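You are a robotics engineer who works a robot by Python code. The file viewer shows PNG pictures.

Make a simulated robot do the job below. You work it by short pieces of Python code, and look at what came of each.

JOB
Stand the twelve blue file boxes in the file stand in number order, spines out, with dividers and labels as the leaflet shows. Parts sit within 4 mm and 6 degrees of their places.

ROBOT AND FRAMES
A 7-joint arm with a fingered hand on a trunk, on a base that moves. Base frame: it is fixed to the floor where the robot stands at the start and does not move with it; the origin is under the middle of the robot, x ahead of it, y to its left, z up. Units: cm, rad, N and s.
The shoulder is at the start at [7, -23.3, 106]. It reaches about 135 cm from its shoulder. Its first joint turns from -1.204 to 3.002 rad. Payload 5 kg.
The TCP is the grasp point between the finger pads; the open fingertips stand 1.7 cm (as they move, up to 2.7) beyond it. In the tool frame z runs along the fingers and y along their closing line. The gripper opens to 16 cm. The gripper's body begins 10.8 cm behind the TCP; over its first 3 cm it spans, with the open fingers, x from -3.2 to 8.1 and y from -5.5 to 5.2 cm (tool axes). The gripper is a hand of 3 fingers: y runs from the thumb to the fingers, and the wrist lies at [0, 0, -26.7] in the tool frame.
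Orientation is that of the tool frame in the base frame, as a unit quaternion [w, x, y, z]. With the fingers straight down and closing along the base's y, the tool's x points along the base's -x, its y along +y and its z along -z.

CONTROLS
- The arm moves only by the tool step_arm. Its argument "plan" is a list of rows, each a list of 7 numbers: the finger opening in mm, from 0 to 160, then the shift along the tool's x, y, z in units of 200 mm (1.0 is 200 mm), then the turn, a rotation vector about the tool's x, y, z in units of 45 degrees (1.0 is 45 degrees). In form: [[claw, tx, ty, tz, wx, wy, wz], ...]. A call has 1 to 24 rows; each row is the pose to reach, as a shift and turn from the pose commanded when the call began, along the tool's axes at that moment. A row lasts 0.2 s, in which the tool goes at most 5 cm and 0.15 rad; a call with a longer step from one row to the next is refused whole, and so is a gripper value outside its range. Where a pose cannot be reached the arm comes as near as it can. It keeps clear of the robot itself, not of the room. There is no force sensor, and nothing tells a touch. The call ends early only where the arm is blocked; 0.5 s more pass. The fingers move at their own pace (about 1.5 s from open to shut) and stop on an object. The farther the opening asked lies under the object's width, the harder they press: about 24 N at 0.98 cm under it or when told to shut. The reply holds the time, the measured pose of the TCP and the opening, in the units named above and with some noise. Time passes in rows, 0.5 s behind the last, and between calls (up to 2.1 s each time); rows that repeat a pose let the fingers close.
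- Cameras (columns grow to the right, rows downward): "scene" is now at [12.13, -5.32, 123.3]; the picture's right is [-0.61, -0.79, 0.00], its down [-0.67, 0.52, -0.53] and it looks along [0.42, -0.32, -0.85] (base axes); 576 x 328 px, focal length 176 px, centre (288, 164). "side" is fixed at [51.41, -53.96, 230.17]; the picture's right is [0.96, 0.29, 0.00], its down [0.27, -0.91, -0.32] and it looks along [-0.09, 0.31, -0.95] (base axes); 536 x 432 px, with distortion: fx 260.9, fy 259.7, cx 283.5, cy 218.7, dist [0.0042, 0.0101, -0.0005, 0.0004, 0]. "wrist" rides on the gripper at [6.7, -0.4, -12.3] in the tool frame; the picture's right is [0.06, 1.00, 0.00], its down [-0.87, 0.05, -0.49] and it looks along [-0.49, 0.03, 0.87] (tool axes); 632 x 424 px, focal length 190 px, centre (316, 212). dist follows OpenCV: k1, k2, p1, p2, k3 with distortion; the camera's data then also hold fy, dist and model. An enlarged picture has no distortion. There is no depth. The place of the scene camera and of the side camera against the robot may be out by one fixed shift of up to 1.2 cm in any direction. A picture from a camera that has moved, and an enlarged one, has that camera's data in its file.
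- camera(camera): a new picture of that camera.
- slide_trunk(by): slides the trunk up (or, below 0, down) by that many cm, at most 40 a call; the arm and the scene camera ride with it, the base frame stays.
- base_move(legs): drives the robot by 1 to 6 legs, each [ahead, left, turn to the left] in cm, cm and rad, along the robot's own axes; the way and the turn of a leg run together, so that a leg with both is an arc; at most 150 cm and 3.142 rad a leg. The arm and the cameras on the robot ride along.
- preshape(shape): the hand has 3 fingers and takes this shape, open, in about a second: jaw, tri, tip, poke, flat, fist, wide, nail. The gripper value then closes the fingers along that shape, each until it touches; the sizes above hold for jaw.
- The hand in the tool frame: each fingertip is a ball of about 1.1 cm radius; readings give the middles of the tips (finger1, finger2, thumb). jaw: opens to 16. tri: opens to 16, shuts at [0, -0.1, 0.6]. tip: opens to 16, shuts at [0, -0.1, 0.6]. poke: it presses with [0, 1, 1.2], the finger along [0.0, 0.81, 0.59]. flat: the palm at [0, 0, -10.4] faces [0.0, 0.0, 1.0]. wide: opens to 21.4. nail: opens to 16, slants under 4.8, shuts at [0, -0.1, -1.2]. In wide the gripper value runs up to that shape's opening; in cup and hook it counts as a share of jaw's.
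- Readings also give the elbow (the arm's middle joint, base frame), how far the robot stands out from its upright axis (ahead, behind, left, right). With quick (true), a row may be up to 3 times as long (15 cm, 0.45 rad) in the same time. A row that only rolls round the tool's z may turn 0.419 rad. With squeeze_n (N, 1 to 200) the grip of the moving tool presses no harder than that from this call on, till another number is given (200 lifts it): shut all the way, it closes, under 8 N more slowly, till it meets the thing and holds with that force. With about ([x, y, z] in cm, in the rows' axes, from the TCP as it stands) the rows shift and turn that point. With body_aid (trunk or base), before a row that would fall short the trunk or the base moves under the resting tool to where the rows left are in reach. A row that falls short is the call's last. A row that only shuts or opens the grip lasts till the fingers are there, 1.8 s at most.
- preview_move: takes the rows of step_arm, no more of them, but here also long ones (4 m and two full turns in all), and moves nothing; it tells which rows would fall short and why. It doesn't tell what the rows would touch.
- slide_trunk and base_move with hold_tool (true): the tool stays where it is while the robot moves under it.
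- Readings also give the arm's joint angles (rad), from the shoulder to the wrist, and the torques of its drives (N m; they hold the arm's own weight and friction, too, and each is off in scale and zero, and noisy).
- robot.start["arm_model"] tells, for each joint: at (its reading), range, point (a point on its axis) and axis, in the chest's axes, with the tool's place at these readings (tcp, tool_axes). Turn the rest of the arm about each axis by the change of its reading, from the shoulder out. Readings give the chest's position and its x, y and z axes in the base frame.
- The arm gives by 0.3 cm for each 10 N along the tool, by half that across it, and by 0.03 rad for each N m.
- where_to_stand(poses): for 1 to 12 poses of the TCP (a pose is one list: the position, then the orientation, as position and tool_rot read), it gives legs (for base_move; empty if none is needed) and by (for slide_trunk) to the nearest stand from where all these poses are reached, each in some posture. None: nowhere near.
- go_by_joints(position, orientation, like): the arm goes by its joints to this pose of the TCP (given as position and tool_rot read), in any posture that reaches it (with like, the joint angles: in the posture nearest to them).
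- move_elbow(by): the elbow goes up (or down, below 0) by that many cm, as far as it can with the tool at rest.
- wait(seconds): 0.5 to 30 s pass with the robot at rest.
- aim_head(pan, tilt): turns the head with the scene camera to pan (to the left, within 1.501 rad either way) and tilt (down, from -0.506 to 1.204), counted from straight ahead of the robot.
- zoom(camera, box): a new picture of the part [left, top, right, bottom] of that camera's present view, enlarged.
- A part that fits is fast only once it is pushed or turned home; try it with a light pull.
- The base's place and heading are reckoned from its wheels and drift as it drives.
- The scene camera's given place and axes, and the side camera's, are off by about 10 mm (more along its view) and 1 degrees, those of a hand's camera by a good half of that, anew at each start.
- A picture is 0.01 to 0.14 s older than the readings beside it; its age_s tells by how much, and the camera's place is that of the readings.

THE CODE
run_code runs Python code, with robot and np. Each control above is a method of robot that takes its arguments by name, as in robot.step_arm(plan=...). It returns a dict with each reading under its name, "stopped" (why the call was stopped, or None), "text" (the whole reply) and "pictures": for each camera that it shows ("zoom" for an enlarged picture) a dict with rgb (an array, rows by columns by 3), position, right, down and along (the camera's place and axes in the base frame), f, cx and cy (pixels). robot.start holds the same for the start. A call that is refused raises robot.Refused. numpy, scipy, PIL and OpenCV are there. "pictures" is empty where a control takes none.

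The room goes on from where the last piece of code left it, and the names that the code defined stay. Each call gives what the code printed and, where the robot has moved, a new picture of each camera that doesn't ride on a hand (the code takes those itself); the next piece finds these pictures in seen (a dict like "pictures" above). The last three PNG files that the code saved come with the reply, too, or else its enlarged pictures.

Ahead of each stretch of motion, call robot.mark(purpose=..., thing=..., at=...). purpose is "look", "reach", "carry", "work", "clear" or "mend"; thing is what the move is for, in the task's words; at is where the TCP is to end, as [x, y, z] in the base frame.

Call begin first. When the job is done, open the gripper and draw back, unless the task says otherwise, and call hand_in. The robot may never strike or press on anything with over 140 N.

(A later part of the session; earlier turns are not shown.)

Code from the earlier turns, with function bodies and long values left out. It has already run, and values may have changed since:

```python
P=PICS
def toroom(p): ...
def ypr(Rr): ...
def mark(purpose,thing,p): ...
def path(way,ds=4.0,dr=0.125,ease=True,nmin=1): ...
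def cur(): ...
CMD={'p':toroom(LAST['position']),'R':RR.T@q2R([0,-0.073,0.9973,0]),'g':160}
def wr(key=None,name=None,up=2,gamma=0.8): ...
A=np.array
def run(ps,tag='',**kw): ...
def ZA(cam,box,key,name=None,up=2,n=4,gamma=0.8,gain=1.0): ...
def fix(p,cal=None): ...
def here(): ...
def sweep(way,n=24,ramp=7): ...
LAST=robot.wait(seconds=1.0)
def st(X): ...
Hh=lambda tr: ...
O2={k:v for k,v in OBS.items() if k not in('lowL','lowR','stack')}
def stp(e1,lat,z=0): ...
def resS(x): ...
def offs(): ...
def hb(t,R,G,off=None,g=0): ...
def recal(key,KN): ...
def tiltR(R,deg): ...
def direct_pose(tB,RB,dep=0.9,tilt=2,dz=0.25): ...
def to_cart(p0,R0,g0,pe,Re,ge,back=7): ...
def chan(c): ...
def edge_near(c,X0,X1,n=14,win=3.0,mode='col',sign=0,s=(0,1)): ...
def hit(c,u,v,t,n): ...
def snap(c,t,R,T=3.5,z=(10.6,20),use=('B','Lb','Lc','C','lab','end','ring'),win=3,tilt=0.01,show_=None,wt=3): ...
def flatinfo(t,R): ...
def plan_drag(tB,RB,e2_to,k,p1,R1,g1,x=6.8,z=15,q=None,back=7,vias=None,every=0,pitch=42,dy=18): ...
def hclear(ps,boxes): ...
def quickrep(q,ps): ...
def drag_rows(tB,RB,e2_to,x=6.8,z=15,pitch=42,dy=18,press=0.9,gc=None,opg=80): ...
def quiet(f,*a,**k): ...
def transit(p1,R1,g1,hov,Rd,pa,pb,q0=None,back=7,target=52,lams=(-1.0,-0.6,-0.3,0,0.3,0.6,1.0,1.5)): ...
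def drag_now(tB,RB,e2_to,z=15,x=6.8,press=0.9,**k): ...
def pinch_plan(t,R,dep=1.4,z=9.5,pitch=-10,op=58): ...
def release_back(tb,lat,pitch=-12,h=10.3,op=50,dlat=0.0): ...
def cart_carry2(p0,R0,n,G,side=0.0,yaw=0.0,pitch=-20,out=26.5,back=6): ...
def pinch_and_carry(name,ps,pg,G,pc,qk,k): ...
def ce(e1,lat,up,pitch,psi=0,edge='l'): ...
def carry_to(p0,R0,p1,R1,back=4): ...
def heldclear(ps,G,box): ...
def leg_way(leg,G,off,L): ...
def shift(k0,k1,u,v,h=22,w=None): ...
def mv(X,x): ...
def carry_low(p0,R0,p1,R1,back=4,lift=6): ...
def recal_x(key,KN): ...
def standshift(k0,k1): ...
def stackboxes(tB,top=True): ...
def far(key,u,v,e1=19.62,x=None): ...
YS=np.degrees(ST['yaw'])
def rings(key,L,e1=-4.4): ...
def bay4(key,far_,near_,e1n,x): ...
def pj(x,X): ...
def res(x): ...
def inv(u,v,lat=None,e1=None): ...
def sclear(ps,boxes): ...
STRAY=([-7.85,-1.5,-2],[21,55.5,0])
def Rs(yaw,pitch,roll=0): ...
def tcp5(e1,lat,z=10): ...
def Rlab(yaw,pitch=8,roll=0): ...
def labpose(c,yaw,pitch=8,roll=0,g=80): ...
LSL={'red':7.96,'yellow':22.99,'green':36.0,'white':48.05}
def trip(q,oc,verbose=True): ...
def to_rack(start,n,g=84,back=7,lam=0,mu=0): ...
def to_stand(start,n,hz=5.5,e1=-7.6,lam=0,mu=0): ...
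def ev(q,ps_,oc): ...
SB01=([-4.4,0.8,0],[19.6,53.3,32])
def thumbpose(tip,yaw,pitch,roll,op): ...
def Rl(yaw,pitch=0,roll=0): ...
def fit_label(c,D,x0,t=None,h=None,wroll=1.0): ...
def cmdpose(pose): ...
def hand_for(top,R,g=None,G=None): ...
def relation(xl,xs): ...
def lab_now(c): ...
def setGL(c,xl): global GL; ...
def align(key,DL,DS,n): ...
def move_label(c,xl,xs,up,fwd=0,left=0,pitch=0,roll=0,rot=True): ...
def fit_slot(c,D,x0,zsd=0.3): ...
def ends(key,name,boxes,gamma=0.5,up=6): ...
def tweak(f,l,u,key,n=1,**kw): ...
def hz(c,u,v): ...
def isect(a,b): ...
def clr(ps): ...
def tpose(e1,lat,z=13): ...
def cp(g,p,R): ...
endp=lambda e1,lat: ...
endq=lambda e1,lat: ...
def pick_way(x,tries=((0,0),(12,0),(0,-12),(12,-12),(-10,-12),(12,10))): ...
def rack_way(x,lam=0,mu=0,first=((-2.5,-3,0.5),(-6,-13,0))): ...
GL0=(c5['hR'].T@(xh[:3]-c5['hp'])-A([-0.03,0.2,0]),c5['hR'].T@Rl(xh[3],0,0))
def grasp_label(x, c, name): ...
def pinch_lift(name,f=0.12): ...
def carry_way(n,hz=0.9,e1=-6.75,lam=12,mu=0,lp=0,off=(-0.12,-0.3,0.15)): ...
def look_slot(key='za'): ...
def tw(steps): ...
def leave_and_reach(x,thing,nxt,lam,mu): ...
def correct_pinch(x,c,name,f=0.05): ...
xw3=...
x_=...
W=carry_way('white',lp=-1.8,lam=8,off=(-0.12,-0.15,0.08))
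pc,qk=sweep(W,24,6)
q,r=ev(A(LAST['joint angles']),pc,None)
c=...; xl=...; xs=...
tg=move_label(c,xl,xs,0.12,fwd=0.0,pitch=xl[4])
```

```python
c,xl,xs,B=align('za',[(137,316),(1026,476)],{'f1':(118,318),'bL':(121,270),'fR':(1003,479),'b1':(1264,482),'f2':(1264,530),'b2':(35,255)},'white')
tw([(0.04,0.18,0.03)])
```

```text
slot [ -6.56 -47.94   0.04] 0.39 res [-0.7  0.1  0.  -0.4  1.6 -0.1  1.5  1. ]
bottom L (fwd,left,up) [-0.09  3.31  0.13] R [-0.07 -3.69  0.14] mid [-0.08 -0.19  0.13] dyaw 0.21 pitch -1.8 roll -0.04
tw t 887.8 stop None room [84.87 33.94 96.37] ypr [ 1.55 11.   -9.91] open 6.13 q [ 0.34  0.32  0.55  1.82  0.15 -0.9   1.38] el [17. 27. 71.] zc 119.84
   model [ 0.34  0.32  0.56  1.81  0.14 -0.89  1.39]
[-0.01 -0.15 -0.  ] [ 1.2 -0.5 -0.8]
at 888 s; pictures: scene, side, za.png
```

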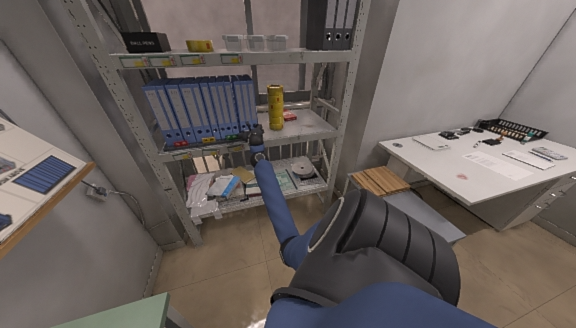

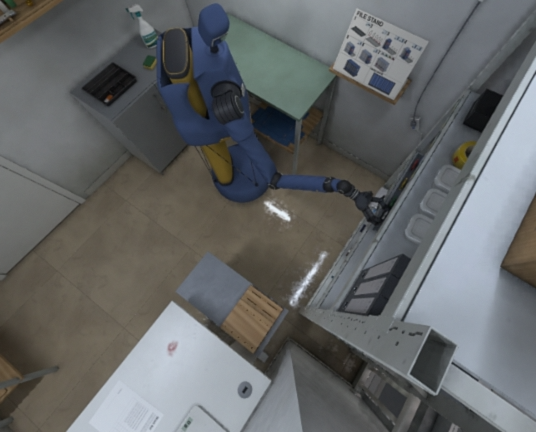

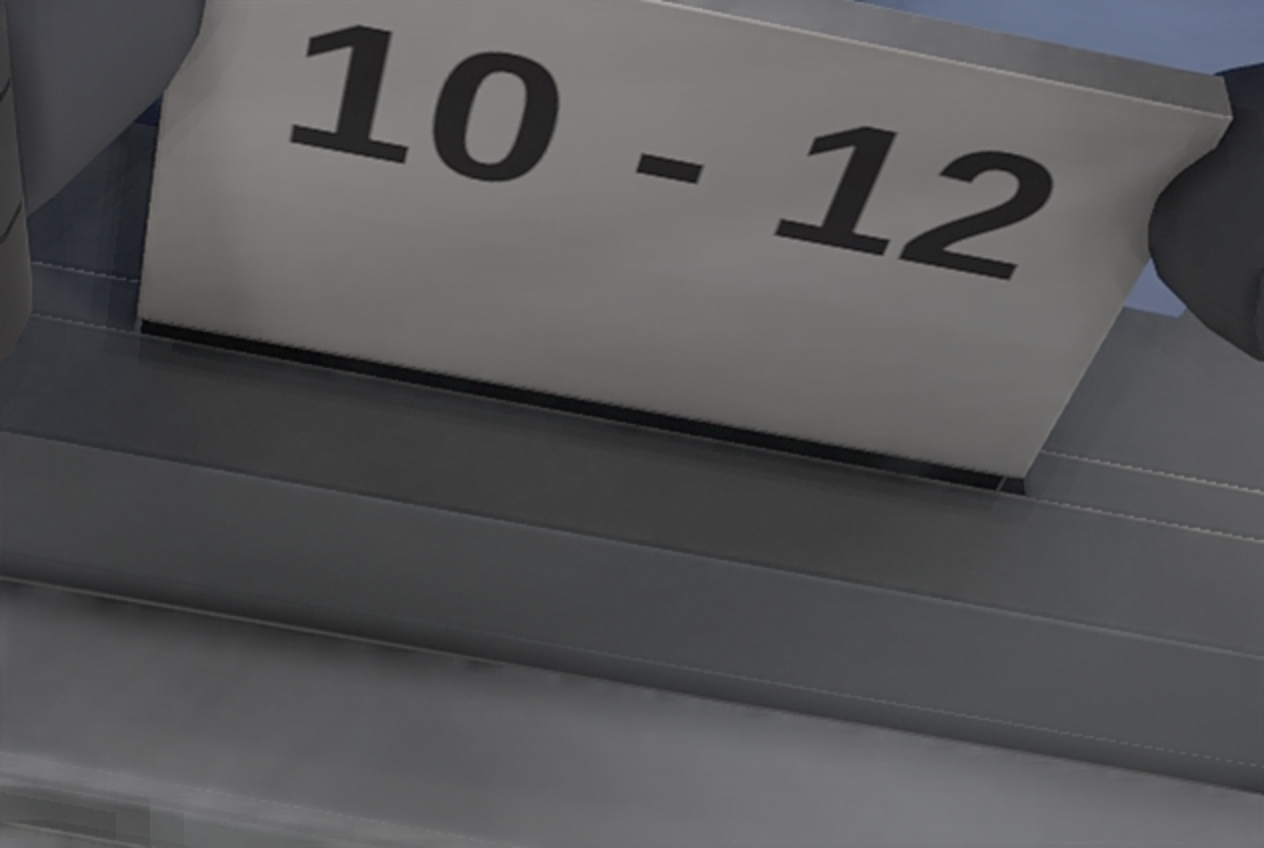

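```python
import inspect
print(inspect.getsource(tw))
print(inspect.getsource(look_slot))
tw([(0.05,0,-0.05),(0.06,0,-0.35)])
```

```text
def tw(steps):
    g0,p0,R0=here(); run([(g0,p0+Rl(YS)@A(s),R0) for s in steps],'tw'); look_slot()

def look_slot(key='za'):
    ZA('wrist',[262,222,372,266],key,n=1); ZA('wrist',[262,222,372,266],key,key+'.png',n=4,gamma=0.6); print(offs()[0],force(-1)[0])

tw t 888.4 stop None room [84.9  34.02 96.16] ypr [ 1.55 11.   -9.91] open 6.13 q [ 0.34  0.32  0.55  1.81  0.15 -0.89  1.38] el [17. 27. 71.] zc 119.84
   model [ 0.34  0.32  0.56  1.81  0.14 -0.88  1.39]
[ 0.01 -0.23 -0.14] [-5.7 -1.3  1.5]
at 888 s; pictures: scene, side, za.png
```

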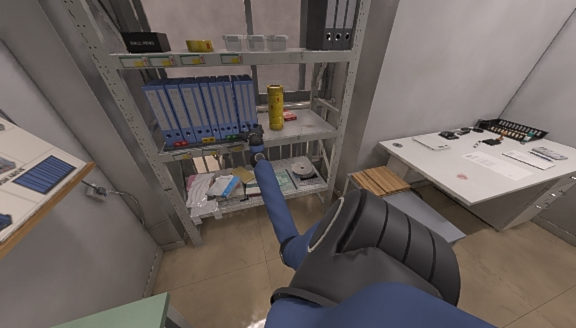

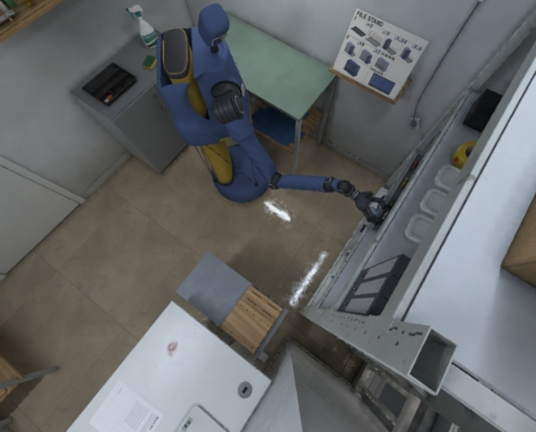

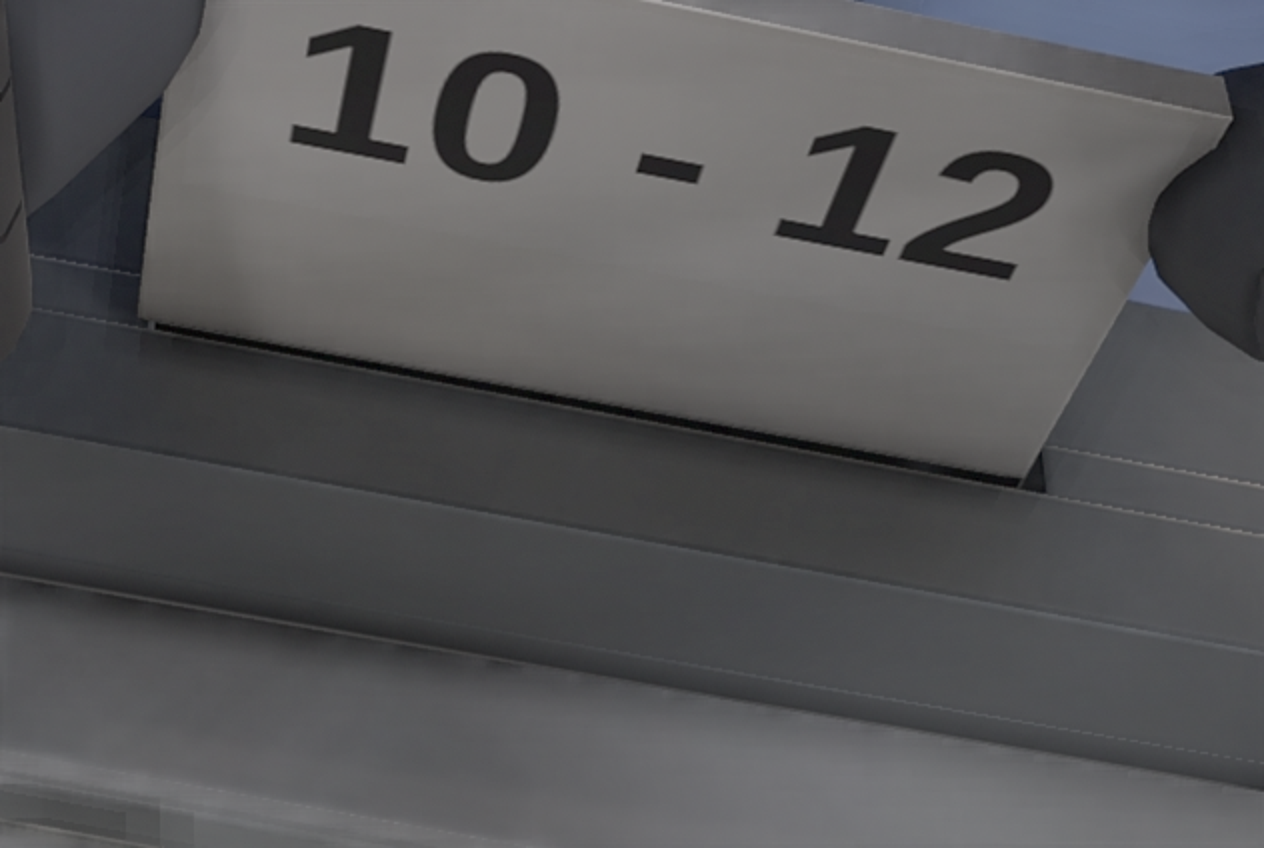

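```python
ZA('wrist',[266,230,290,246],'zl','zl.png',n=4,gamma=0.55)
ZA('wrist',[338,238,362,254],'zr','zr.png',n=4,gamma=0.55)
print(here(),cur())
```

```text
(58.0, array([84.92, 33.79, 96.02]), array([[ 0.18,  0.06,  0.98],
       [ 0.18, -0.98,  0.03],
       [ 0.97,  0.17, -0.19]])) (array([84.9 , 34.02, 96.16]), array([[ 0.18,  0.06,  0.98],
       [ 0.18, -0.98,  0.03],
       [ 0.97,  0.17, -0.19]]))
at 888 s; pictures: zl.png, zr.png
```

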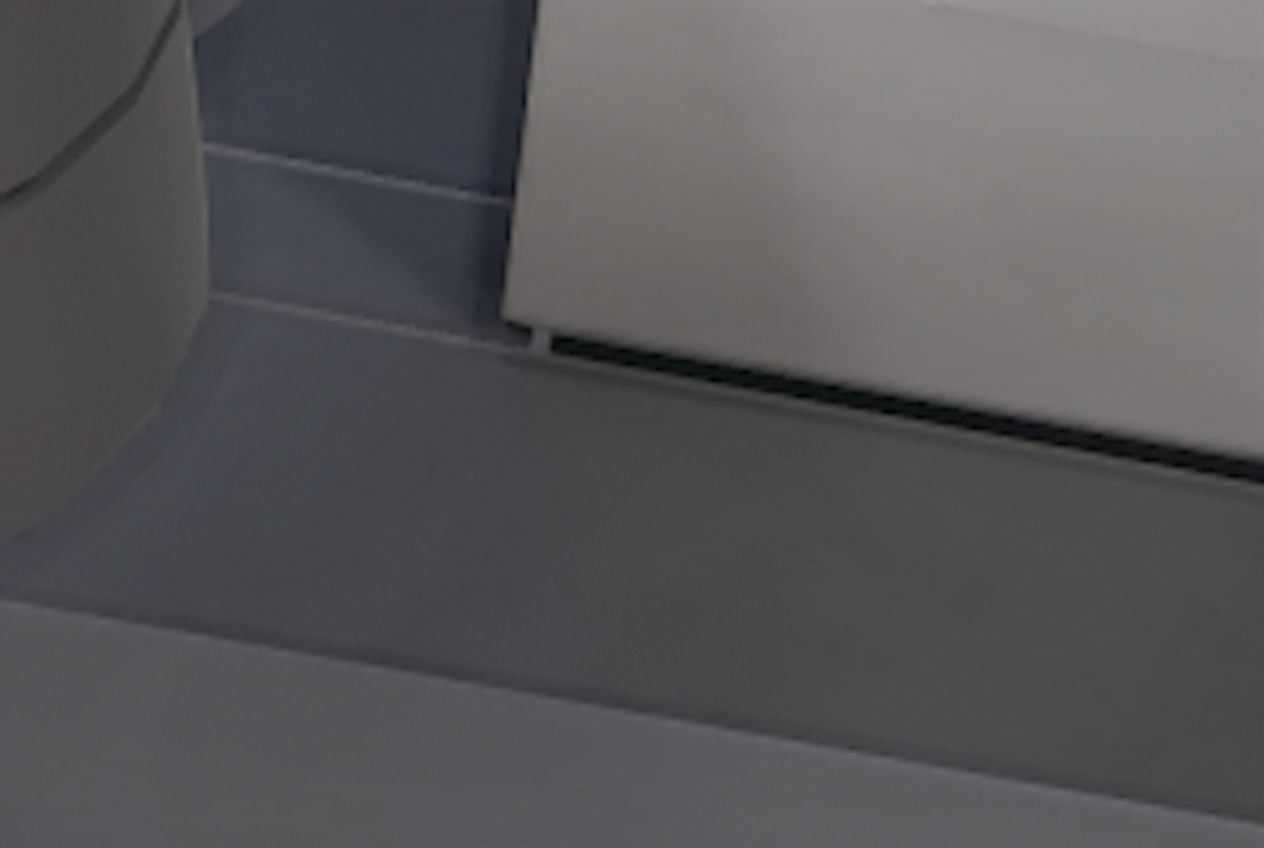

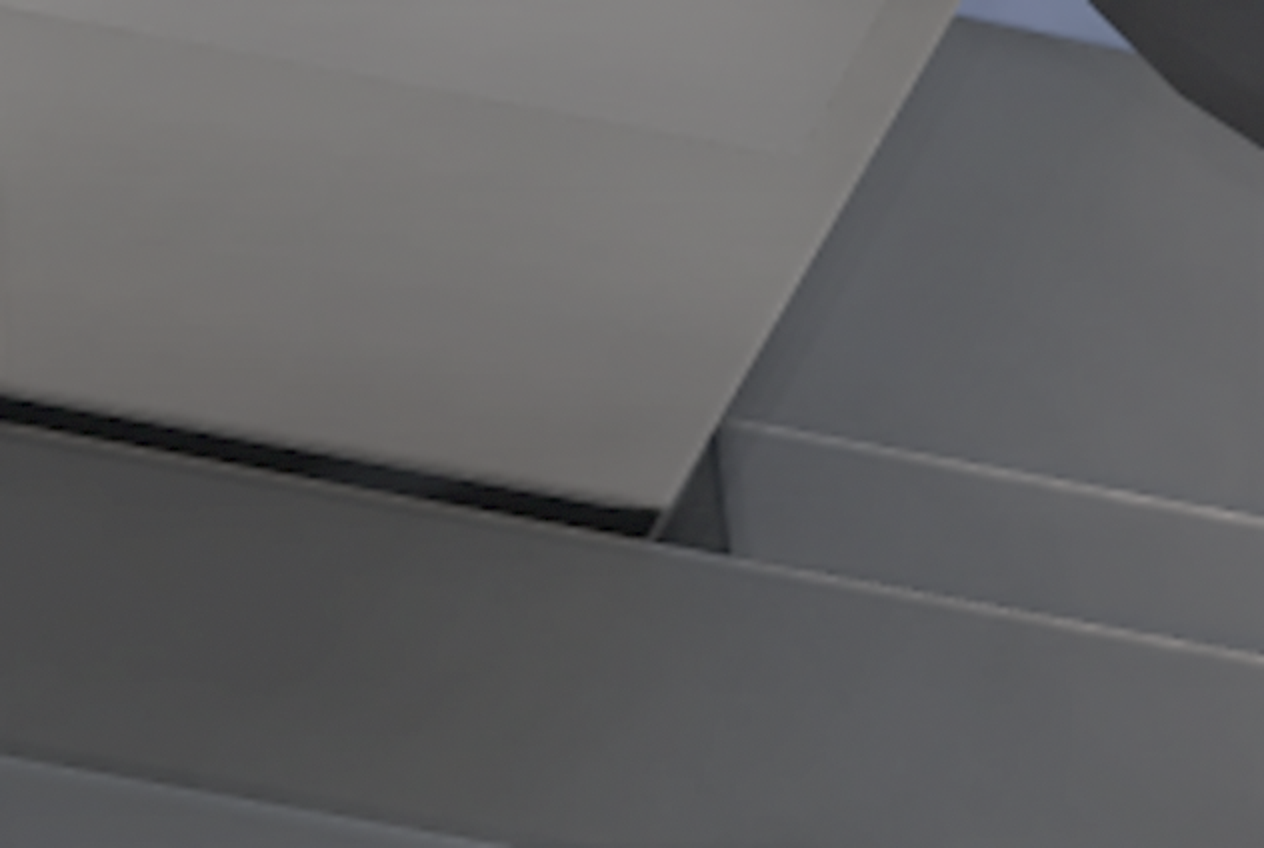

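```python
tw([(0,-0.11,0.02)])
```

```text
tw t 889.0 stop None room [85.   33.77 95.98] ypr [  1.46  11.05 -10.01] open 6.13 q [ 0.34  0.32  0.56  1.81  0.14 -0.89  1.38] el [17. 27. 71.] zc 119.84
   model [ 0.34  0.32  0.56  1.81  0.13 -0.88  1.39]
[-0.08 -0.09  0.06] [ 1.3 -0.8 -0.5]
at 889 s; pictures: scene, side, za.png
```

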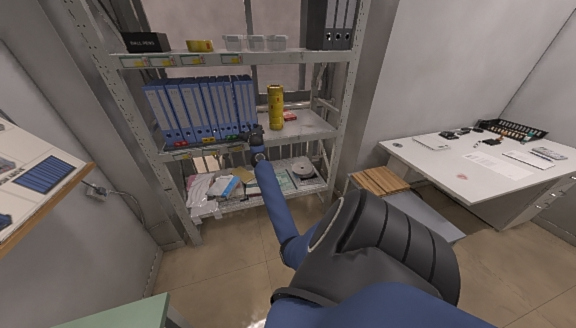

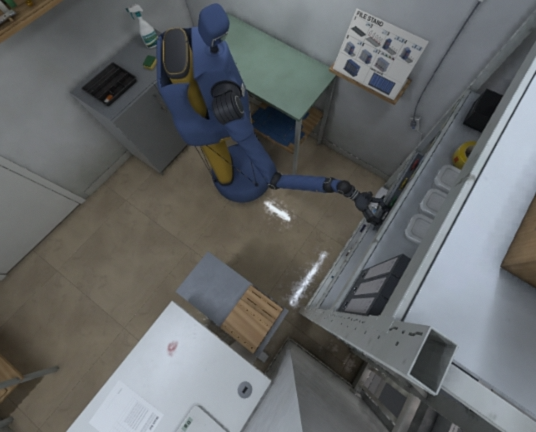

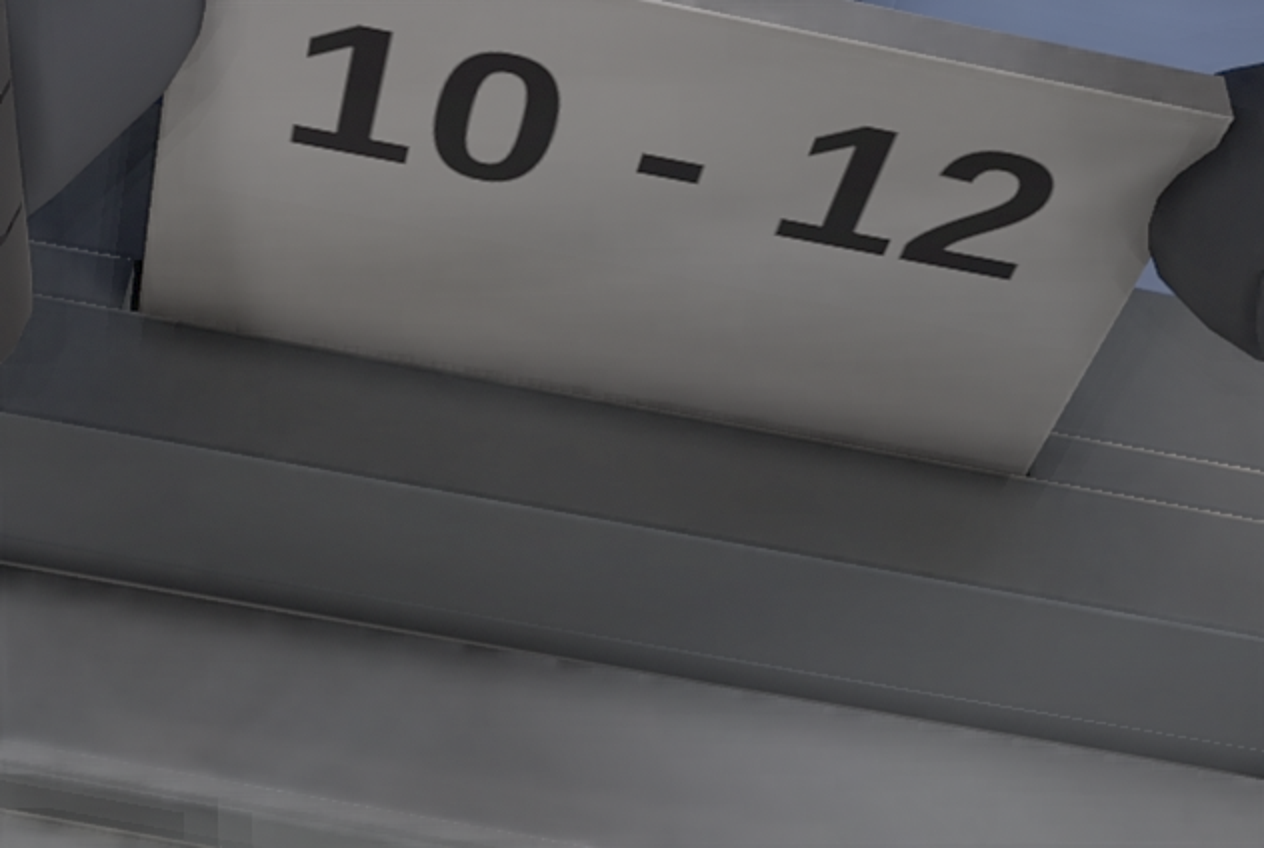

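```python
g0,p0,R0=here(); print(p0)
mark('work','white label 10-12',p0+A([0.15,0.06,-1.35]))
tw([(0.05,0.04,-0.3),(0.1,0.06,-0.7),(0.13,0.06,-1.05),(0.15,0.06,-1.35)])
```

```text
[84.92 33.68 96.04]
tw t 890.2 stop None room [85.15 33.98 94.71] ypr [  1.46  10.98 -10.  ] open 6.13 q [ 0.32  0.32  0.55  1.8   0.15 -0.86  1.39] el [16. 26. 71.] zc 119.98
   model [ 0.33  0.31  0.56  1.79  0.13 -0.86  1.39]
[-0.08 -0.23 -0.02] [-4.6 -1.2  3. ]
at 890 s; pictures: scene, side, za.png
```

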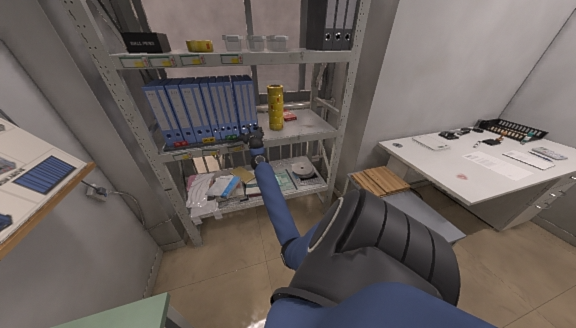

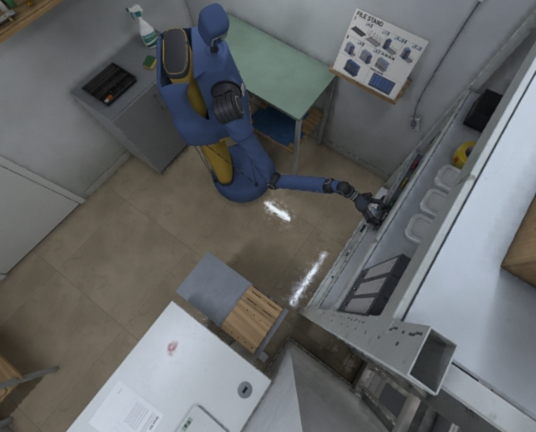

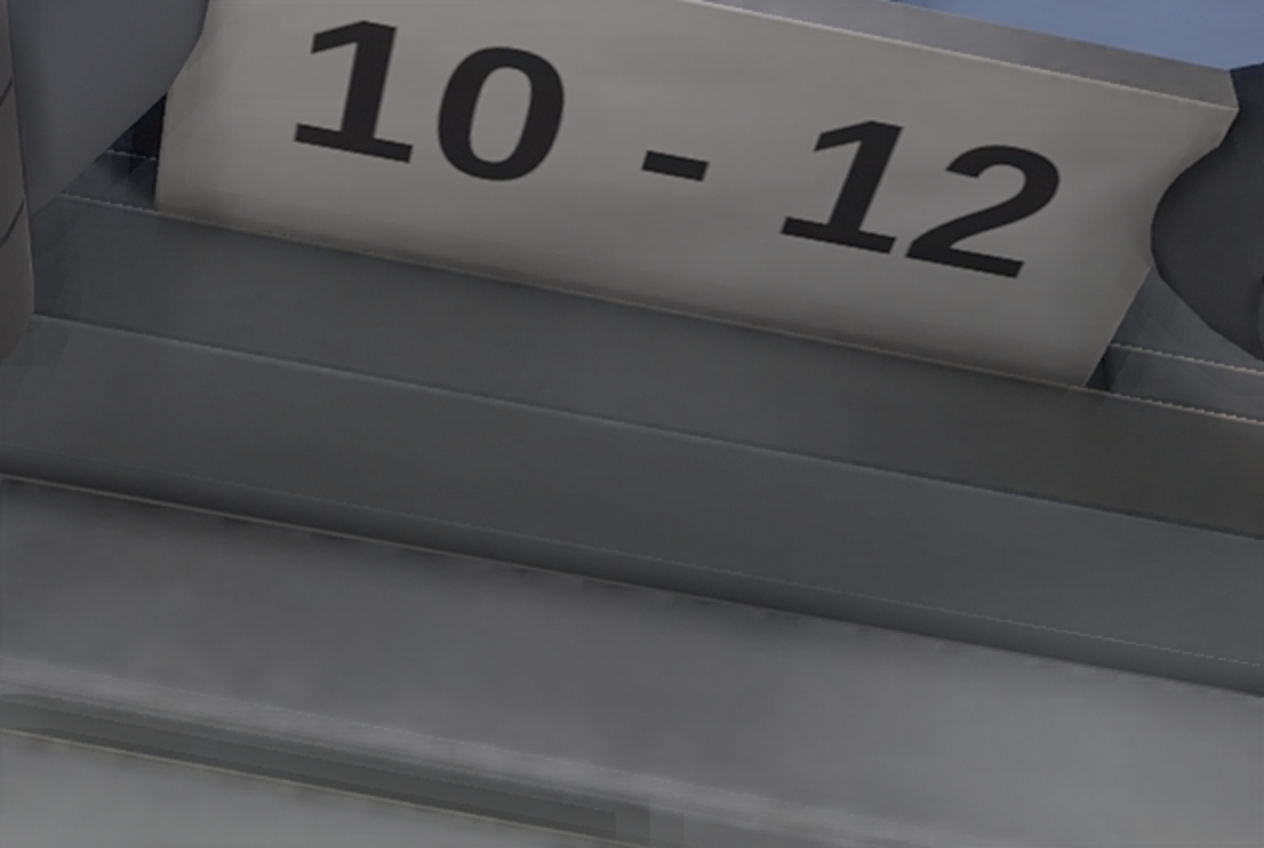

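```python
g0,p0,R0=here()
pe=p0+Rl(YS)@A([-12,0,3.0])
ps=[(84,p0+Rl(YS)@A(s),R0) for s in [(-1.2,0,0.25),(-3.6,0,0.8),(-7.5,0,1.8),(-12,0,3.0)]]
print(sclear(ps,[SB01,STRAY]))
```

```text
[ 0.74  2.22  5.96 10.53]
at 890 s; pictures: none, as the robot has not moved
```

```python
g0,p0,R0=here()
way=[(84,p0,R0),(84,p0+Rl(YS)@A([-3.6,0,0.8]),R0),(100,p0+Rl(YS)@A([-10,0,2.5]),R0),(120,p0+Rl(YS)@A([-20,0,5.0]),Rs(YS,11,-10))]
ps=path(way,ds=3.0)
for g,p,R in ps: print(round(g),p.round(2))
print(sclear(ps,[SB01,STRAY]))
print(ev(A(LAST['joint angles']),ps,None))
```

```text
84 [83.76 33.71 94.96]
85 [81.15 33.63 95.56]
91 [78.56 33.56 96.24]
98 [75.98 33.49 96.95]
103 [73.39 33.41 97.62]
109 [70.79 33.34 98.28]
114 [68.2  33.26 98.93]
118 [66.12 33.2  99.43]
120 [65.07 33.17 99.69]
[ 0.77  2.5   4.96  7.55 10.21 12.86 15.46 17.55 18.59]
(array([ 0.12,  0.21,  0.56,  2.26,  0.21, -1.11,  1.34]), {'n': 9, 'sw': 5, 'marg': 0.25, 'j': 4, 'err': 0.0, 'body': 8.7, 'arm': (19.3, 'mid'), 'hand': (2.3, 'mid')})
at 890 s; pictures: none, as the robot has not moved
```

```python
mark('clear','white label 10-12',ps[-1][1])
run([(84,p0,R0)],'rel',squeeze_n=200)
if LAST['stopped'] is None: run(ps,'back')
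wr('fin1','fin1.png')
ZA('scene',[135,65,275,165],'fs','fs.png',n=4,gamma=0.8)
```

```text
rel t 891.4 stop None room [85.08 34.05 94.61] ypr [  1.54  11.05 -10.08] open 8.26 q [ 0.32  0.32  0.55  1.8   0.14 -0.86  1.39] el [16. 26. 71.] zc 119.97
   model [ 0.32  0.32  0.56  1.79  0.13 -0.85  1.4 ]
back t 893.7 stop None room [64.87 33.32 99.58] ypr [ 2.96 11.03 -9.84] open 11.85 q [ 0.13  0.21  0.55  2.27  0.26 -1.11  1.3 ] el [ 5. 24. 67.] zc 119.85
   model [ 0.12  0.21  0.56  2.26  0.21 -1.11  1.34]
at 894 s; pictures: scene, side, fin1.png, fs.png
```

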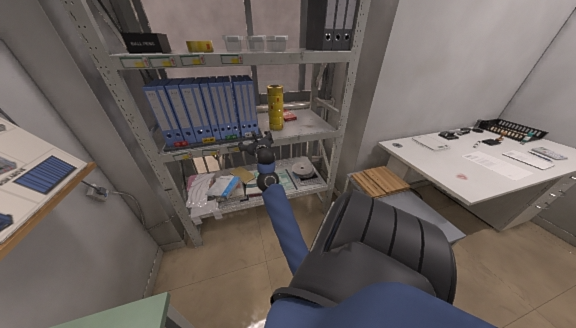

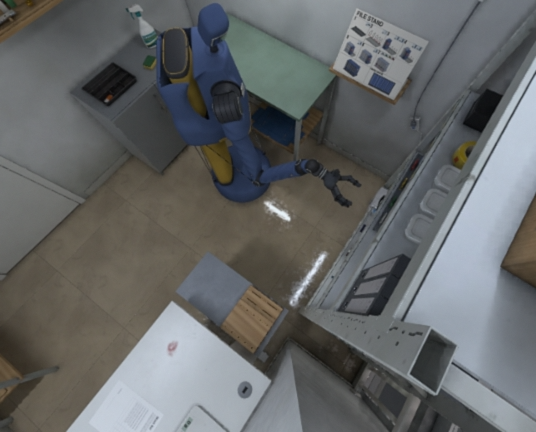

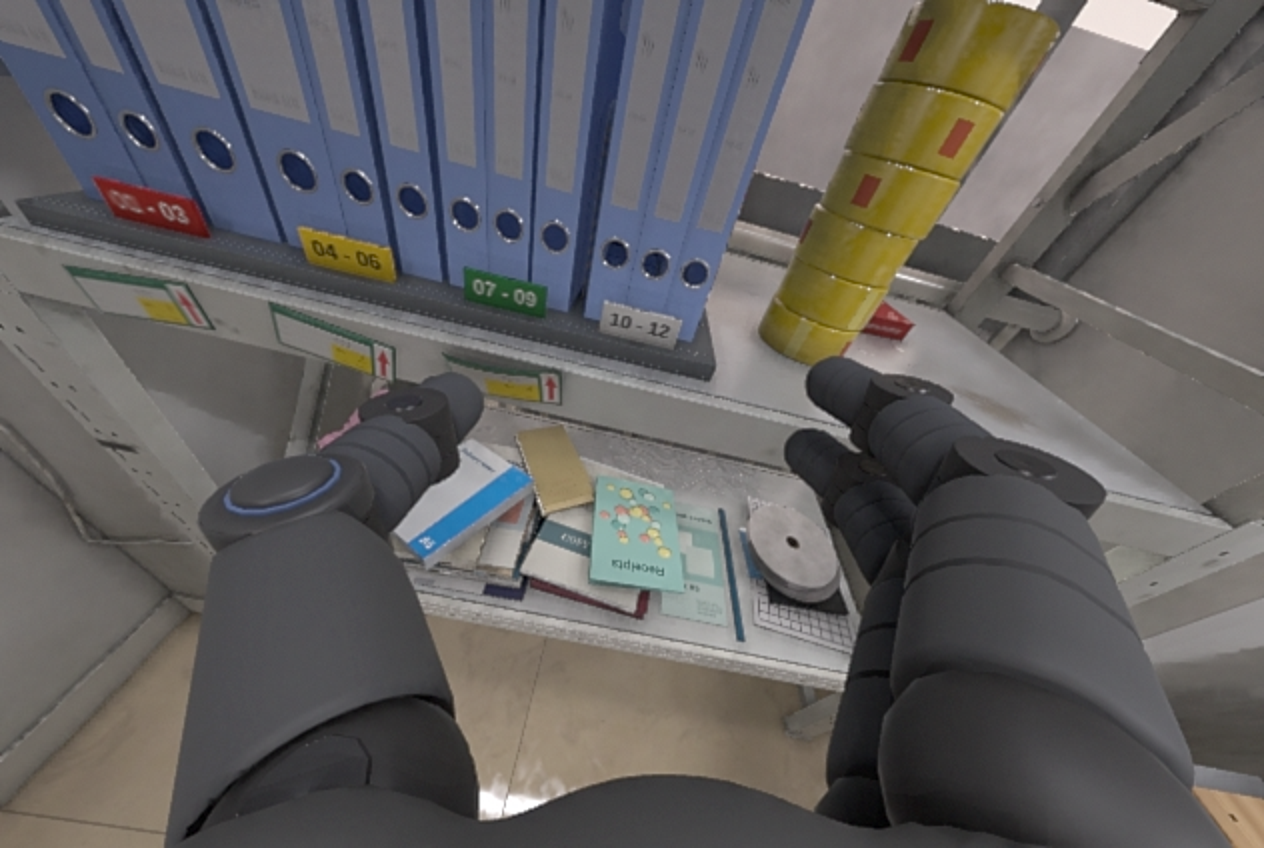

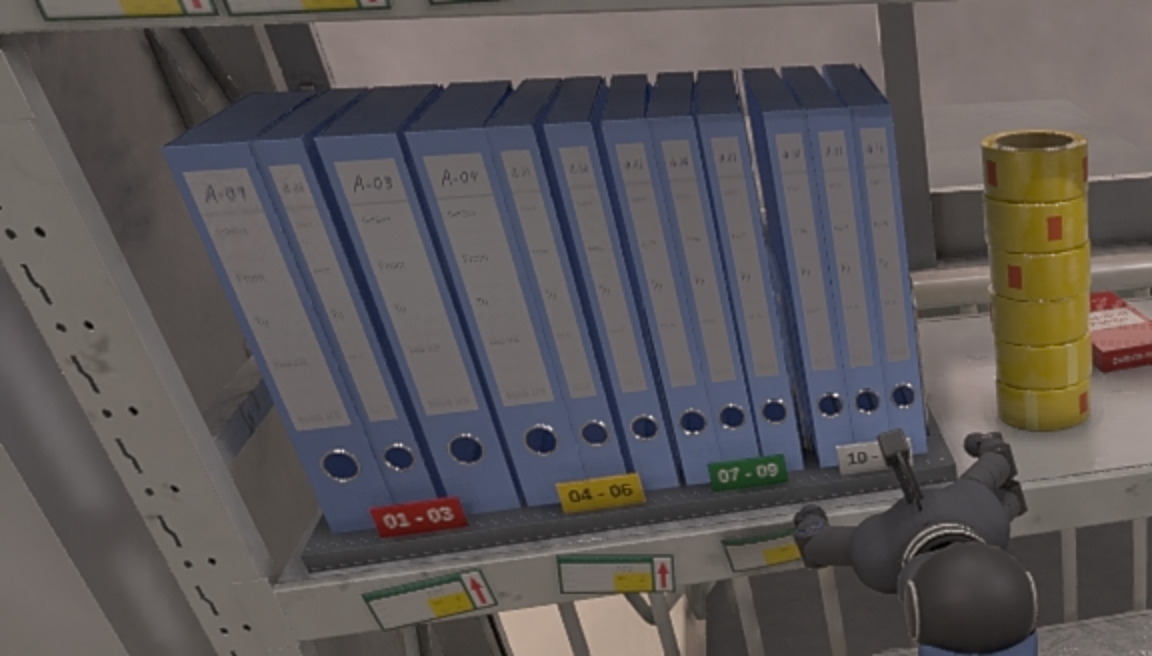

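```python
ZA('wrist',[220,120,370,200],'f_w','f_w.png',n=4,gamma=0.7)
ZA('scene',[142,76,204,112],'f_l','f_l.png',n=6,gamma=0.7)
ZA('scene',[198,72,260,108],'f_r','f_r.png',n=6,gamma=0.7)
```

```text
at 894 s; pictures: f_w.png, f_l.png, f_r.png
```

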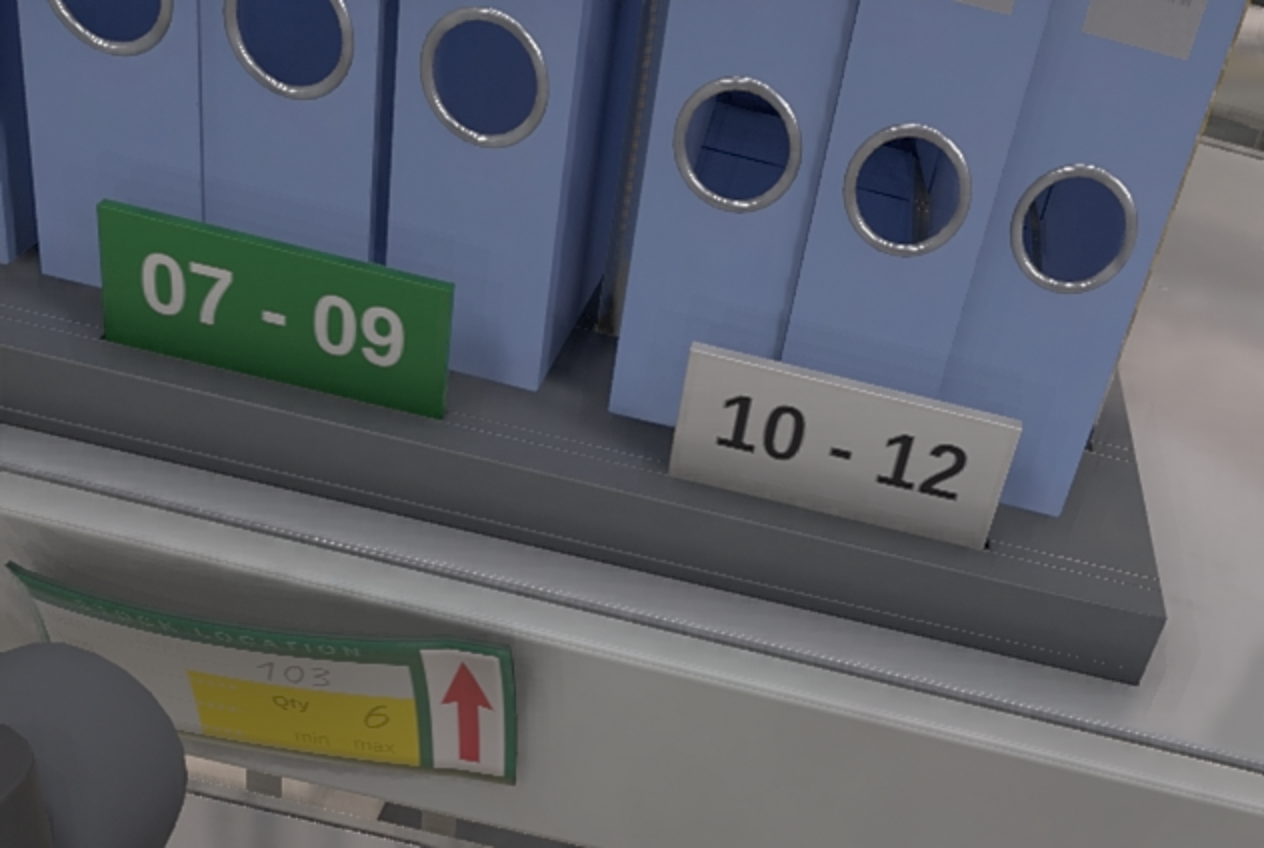

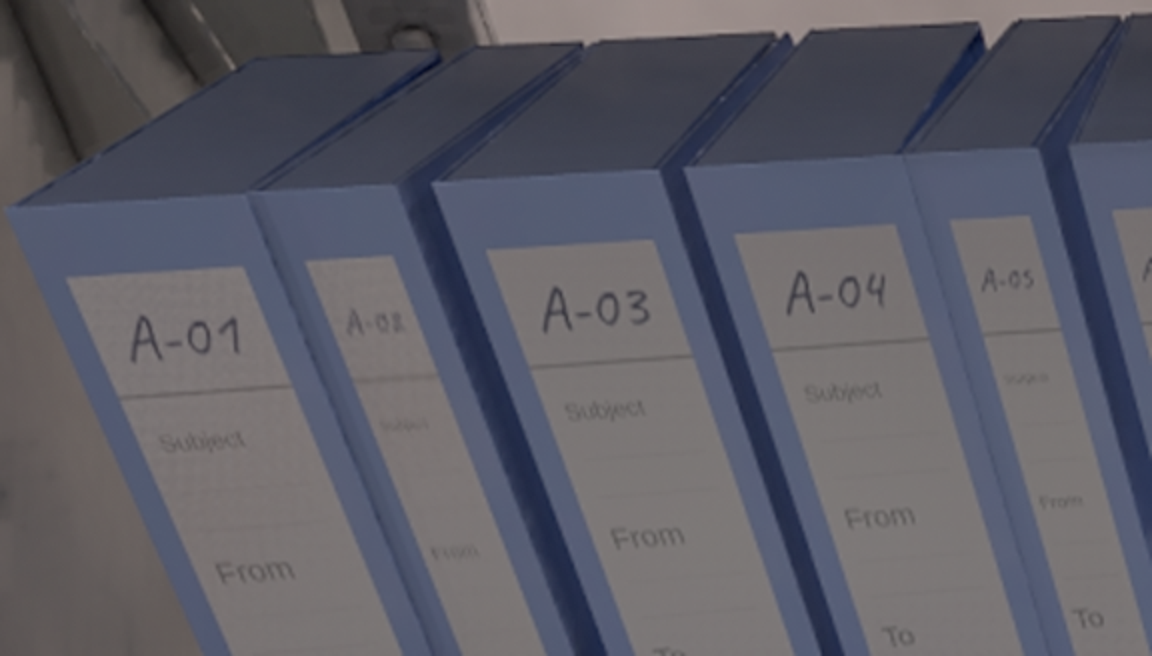

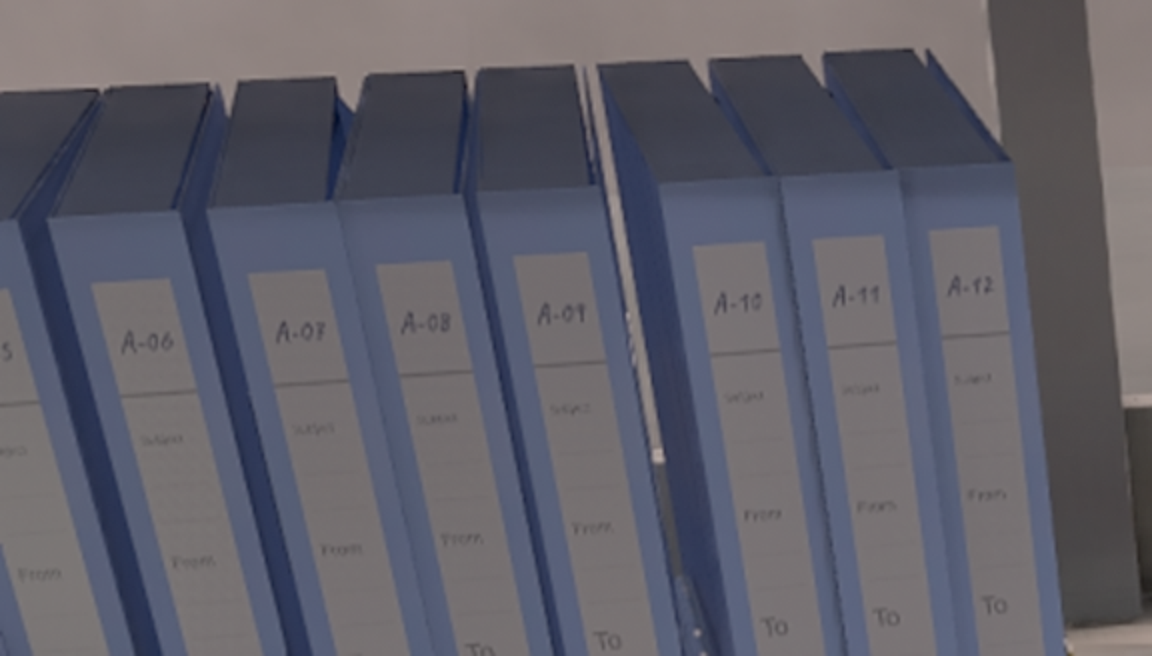

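```python
z=P['f_w']; print(z['rgb'].shape, z['f'], z['cx'], z['cy'])
def ray(z,u,v):
    d=A(z['along'])+A(z['right'])*(u-z['cx'])/z['f']+A(z['down'])*(v-z['cy'])/z['f']
    o=toroom(A(z['position'])); return o, toroom(A(z['position'])+d)-o
def onface(z,u,v,e1):
    o,d=ray(z,u/2,v/2); a=A(st(o)); b=A(st(o+d))-a; t=(e1-a[0])/b[0]; return a+t*b
for nm,pts in dict(white=[(692,349),(1020,428),(670,473),(984,547)],green=[(98,208),(453,290),(105,340),(443,418)]).items():
    X=[onface(z,u,v,-6.65) for u,v in pts]; print(nm,np.round(X,2).tolist(),'w',round(np.linalg.norm(X[0]-X[1]),2),'h',round(X[0][2]-X[2][2],2),round(X[1][2]-X[3][2],2))
ZA('scene',[236,92,272,140],'f_d5','f_d5.png',n=6,gamma=0.65)
ZA('scene',[140,100,196,156],'f_d1','f_d1.png',n=6,gamma=0.65)
ZA('wrist',[0,40,210,170],'f_wl','f_wl.png',n=4,gamma=0.7)
```

```text
(424, 632, 3) 799.9 404.5 431.1
white [[-6.65, -44.99, 2.69], [-6.65, -51.88, 2.73], [-6.65, -44.92, -0.09], [-6.65, -51.84, -0.11]] w 6.89 h 2.78 2.84
green [[-6.65, -33.13, 2.47], [-6.65, -40.21, 2.83], [-6.65, -33.1, -0.23], [-6.65, -40.22, 0.09]] w 7.09 h 2.7 2.74
at 894 s; pictures: f_d5.png, f_d1.png, f_wl.png
```

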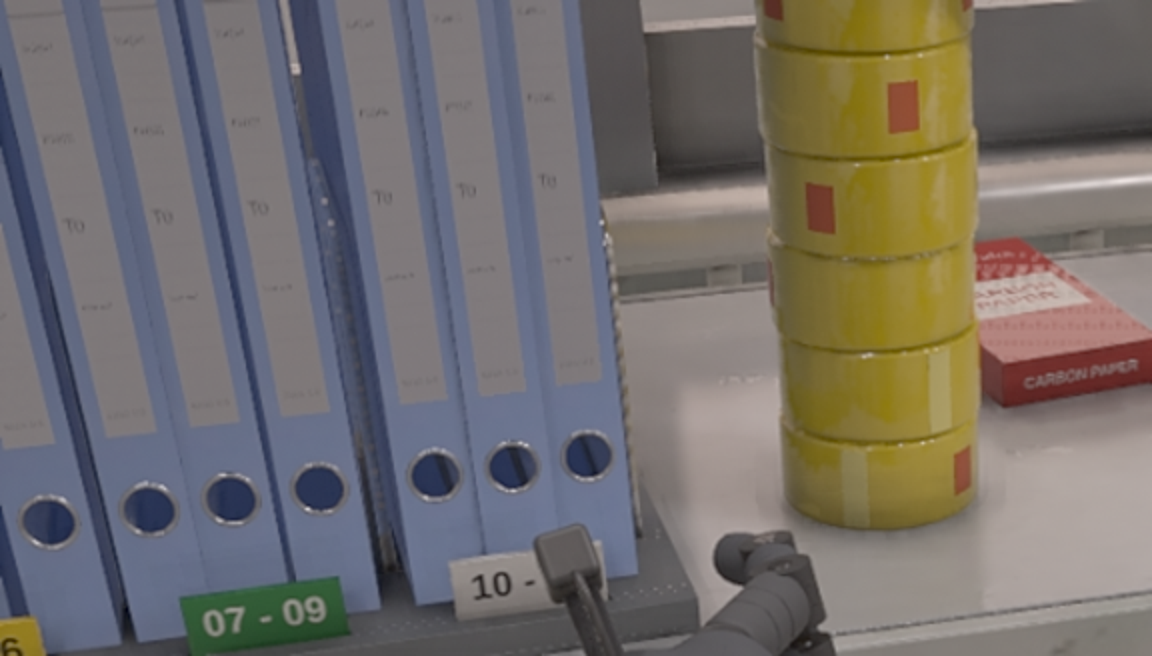

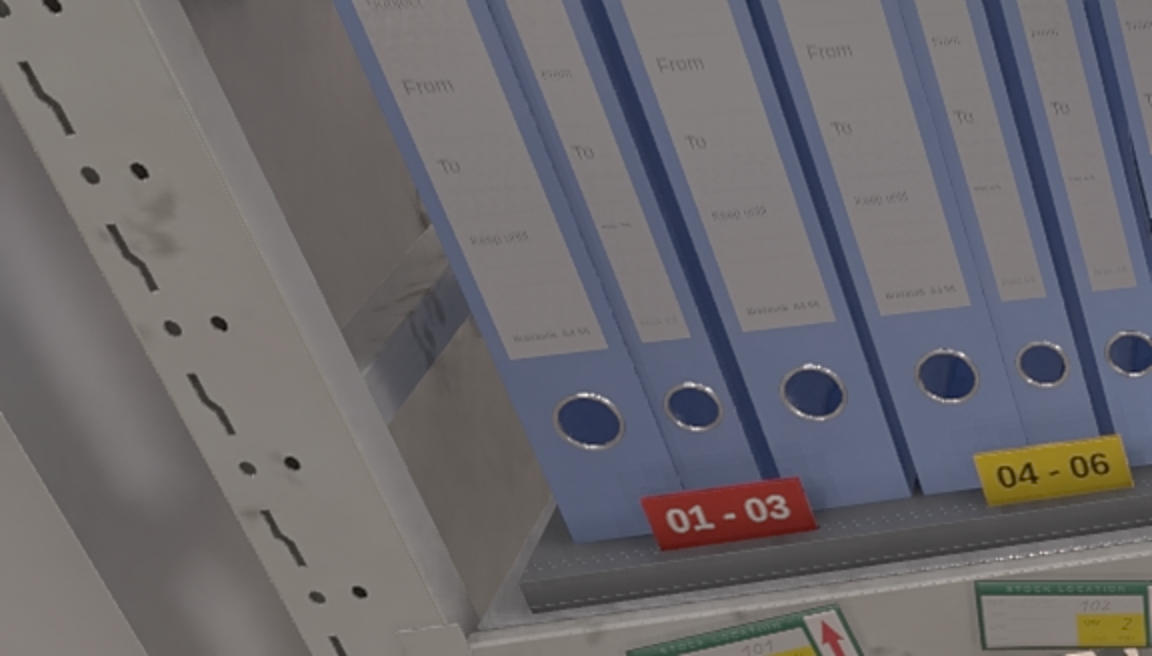

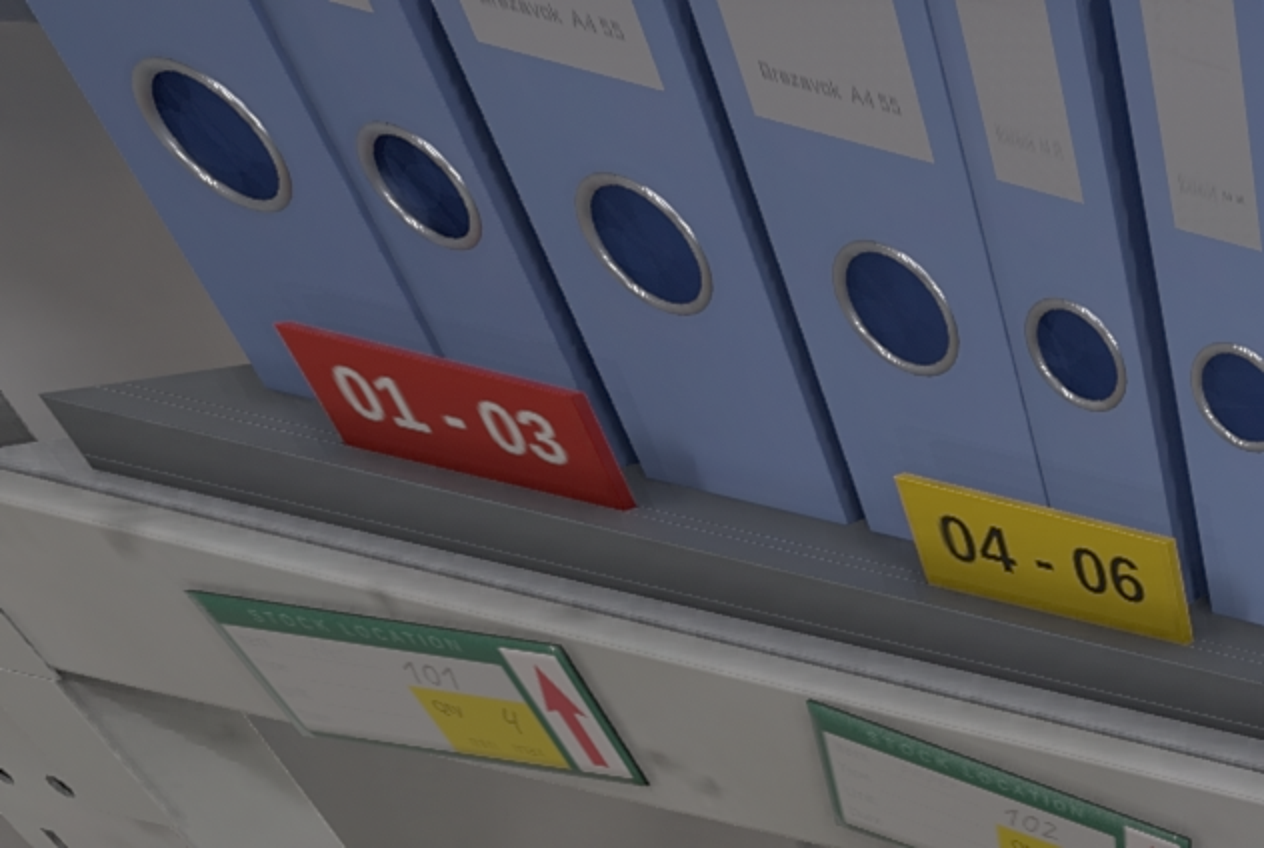

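```python
ZA('side',[328,4,432,104],'f_leaf','f_leaf.png',n=6,gamma=0.9)
ZA('side',[60,0,400,270],'f_room','f_room.png',n=3,gamma=0.7)
ZA('scene',[0,120,104,230],'f_leaf2','f_leaf2.png',n=4,gamma=0.9)
print(LAST['text'][:600])
```

```text
time_s: 893.7
position: [71.99, 11.64, 99.58]
tool_rot: [0.137, 0.771, -0.035, 0.621]
opening: 11.85
shape: jaw
fingertips: [[1.44, 7.01, 0.6], [-1.57, 6.96, 0.66], [-0.01, -7.23, 0.48]]
joint angles: [0.127, 0.206, 0.548, 2.274, 0.255, -1.11, 1.3]
joint torques: [15.71, 23.23, -2.05, 11.24, -0.26, 1.06, 0.03]
elbow: [12.37, 21.46, 66.59]
joints allow a turn about the tool's z of: [1.745, -5.585]
trunk travel left (down, up): [-59.0, 35.0]
robot x, y, heading: [-19.2, 46.92, 0.446]
stands out: [73.7, 28.0, 28.0, 78.5]
chest position: [-18.6, 46.76, 119.85]
chest axes: [[0.9024, 0.4309, -0.0023
at 894 s; pictures: f_leaf.png, f_room.png, f_leaf2.png
```

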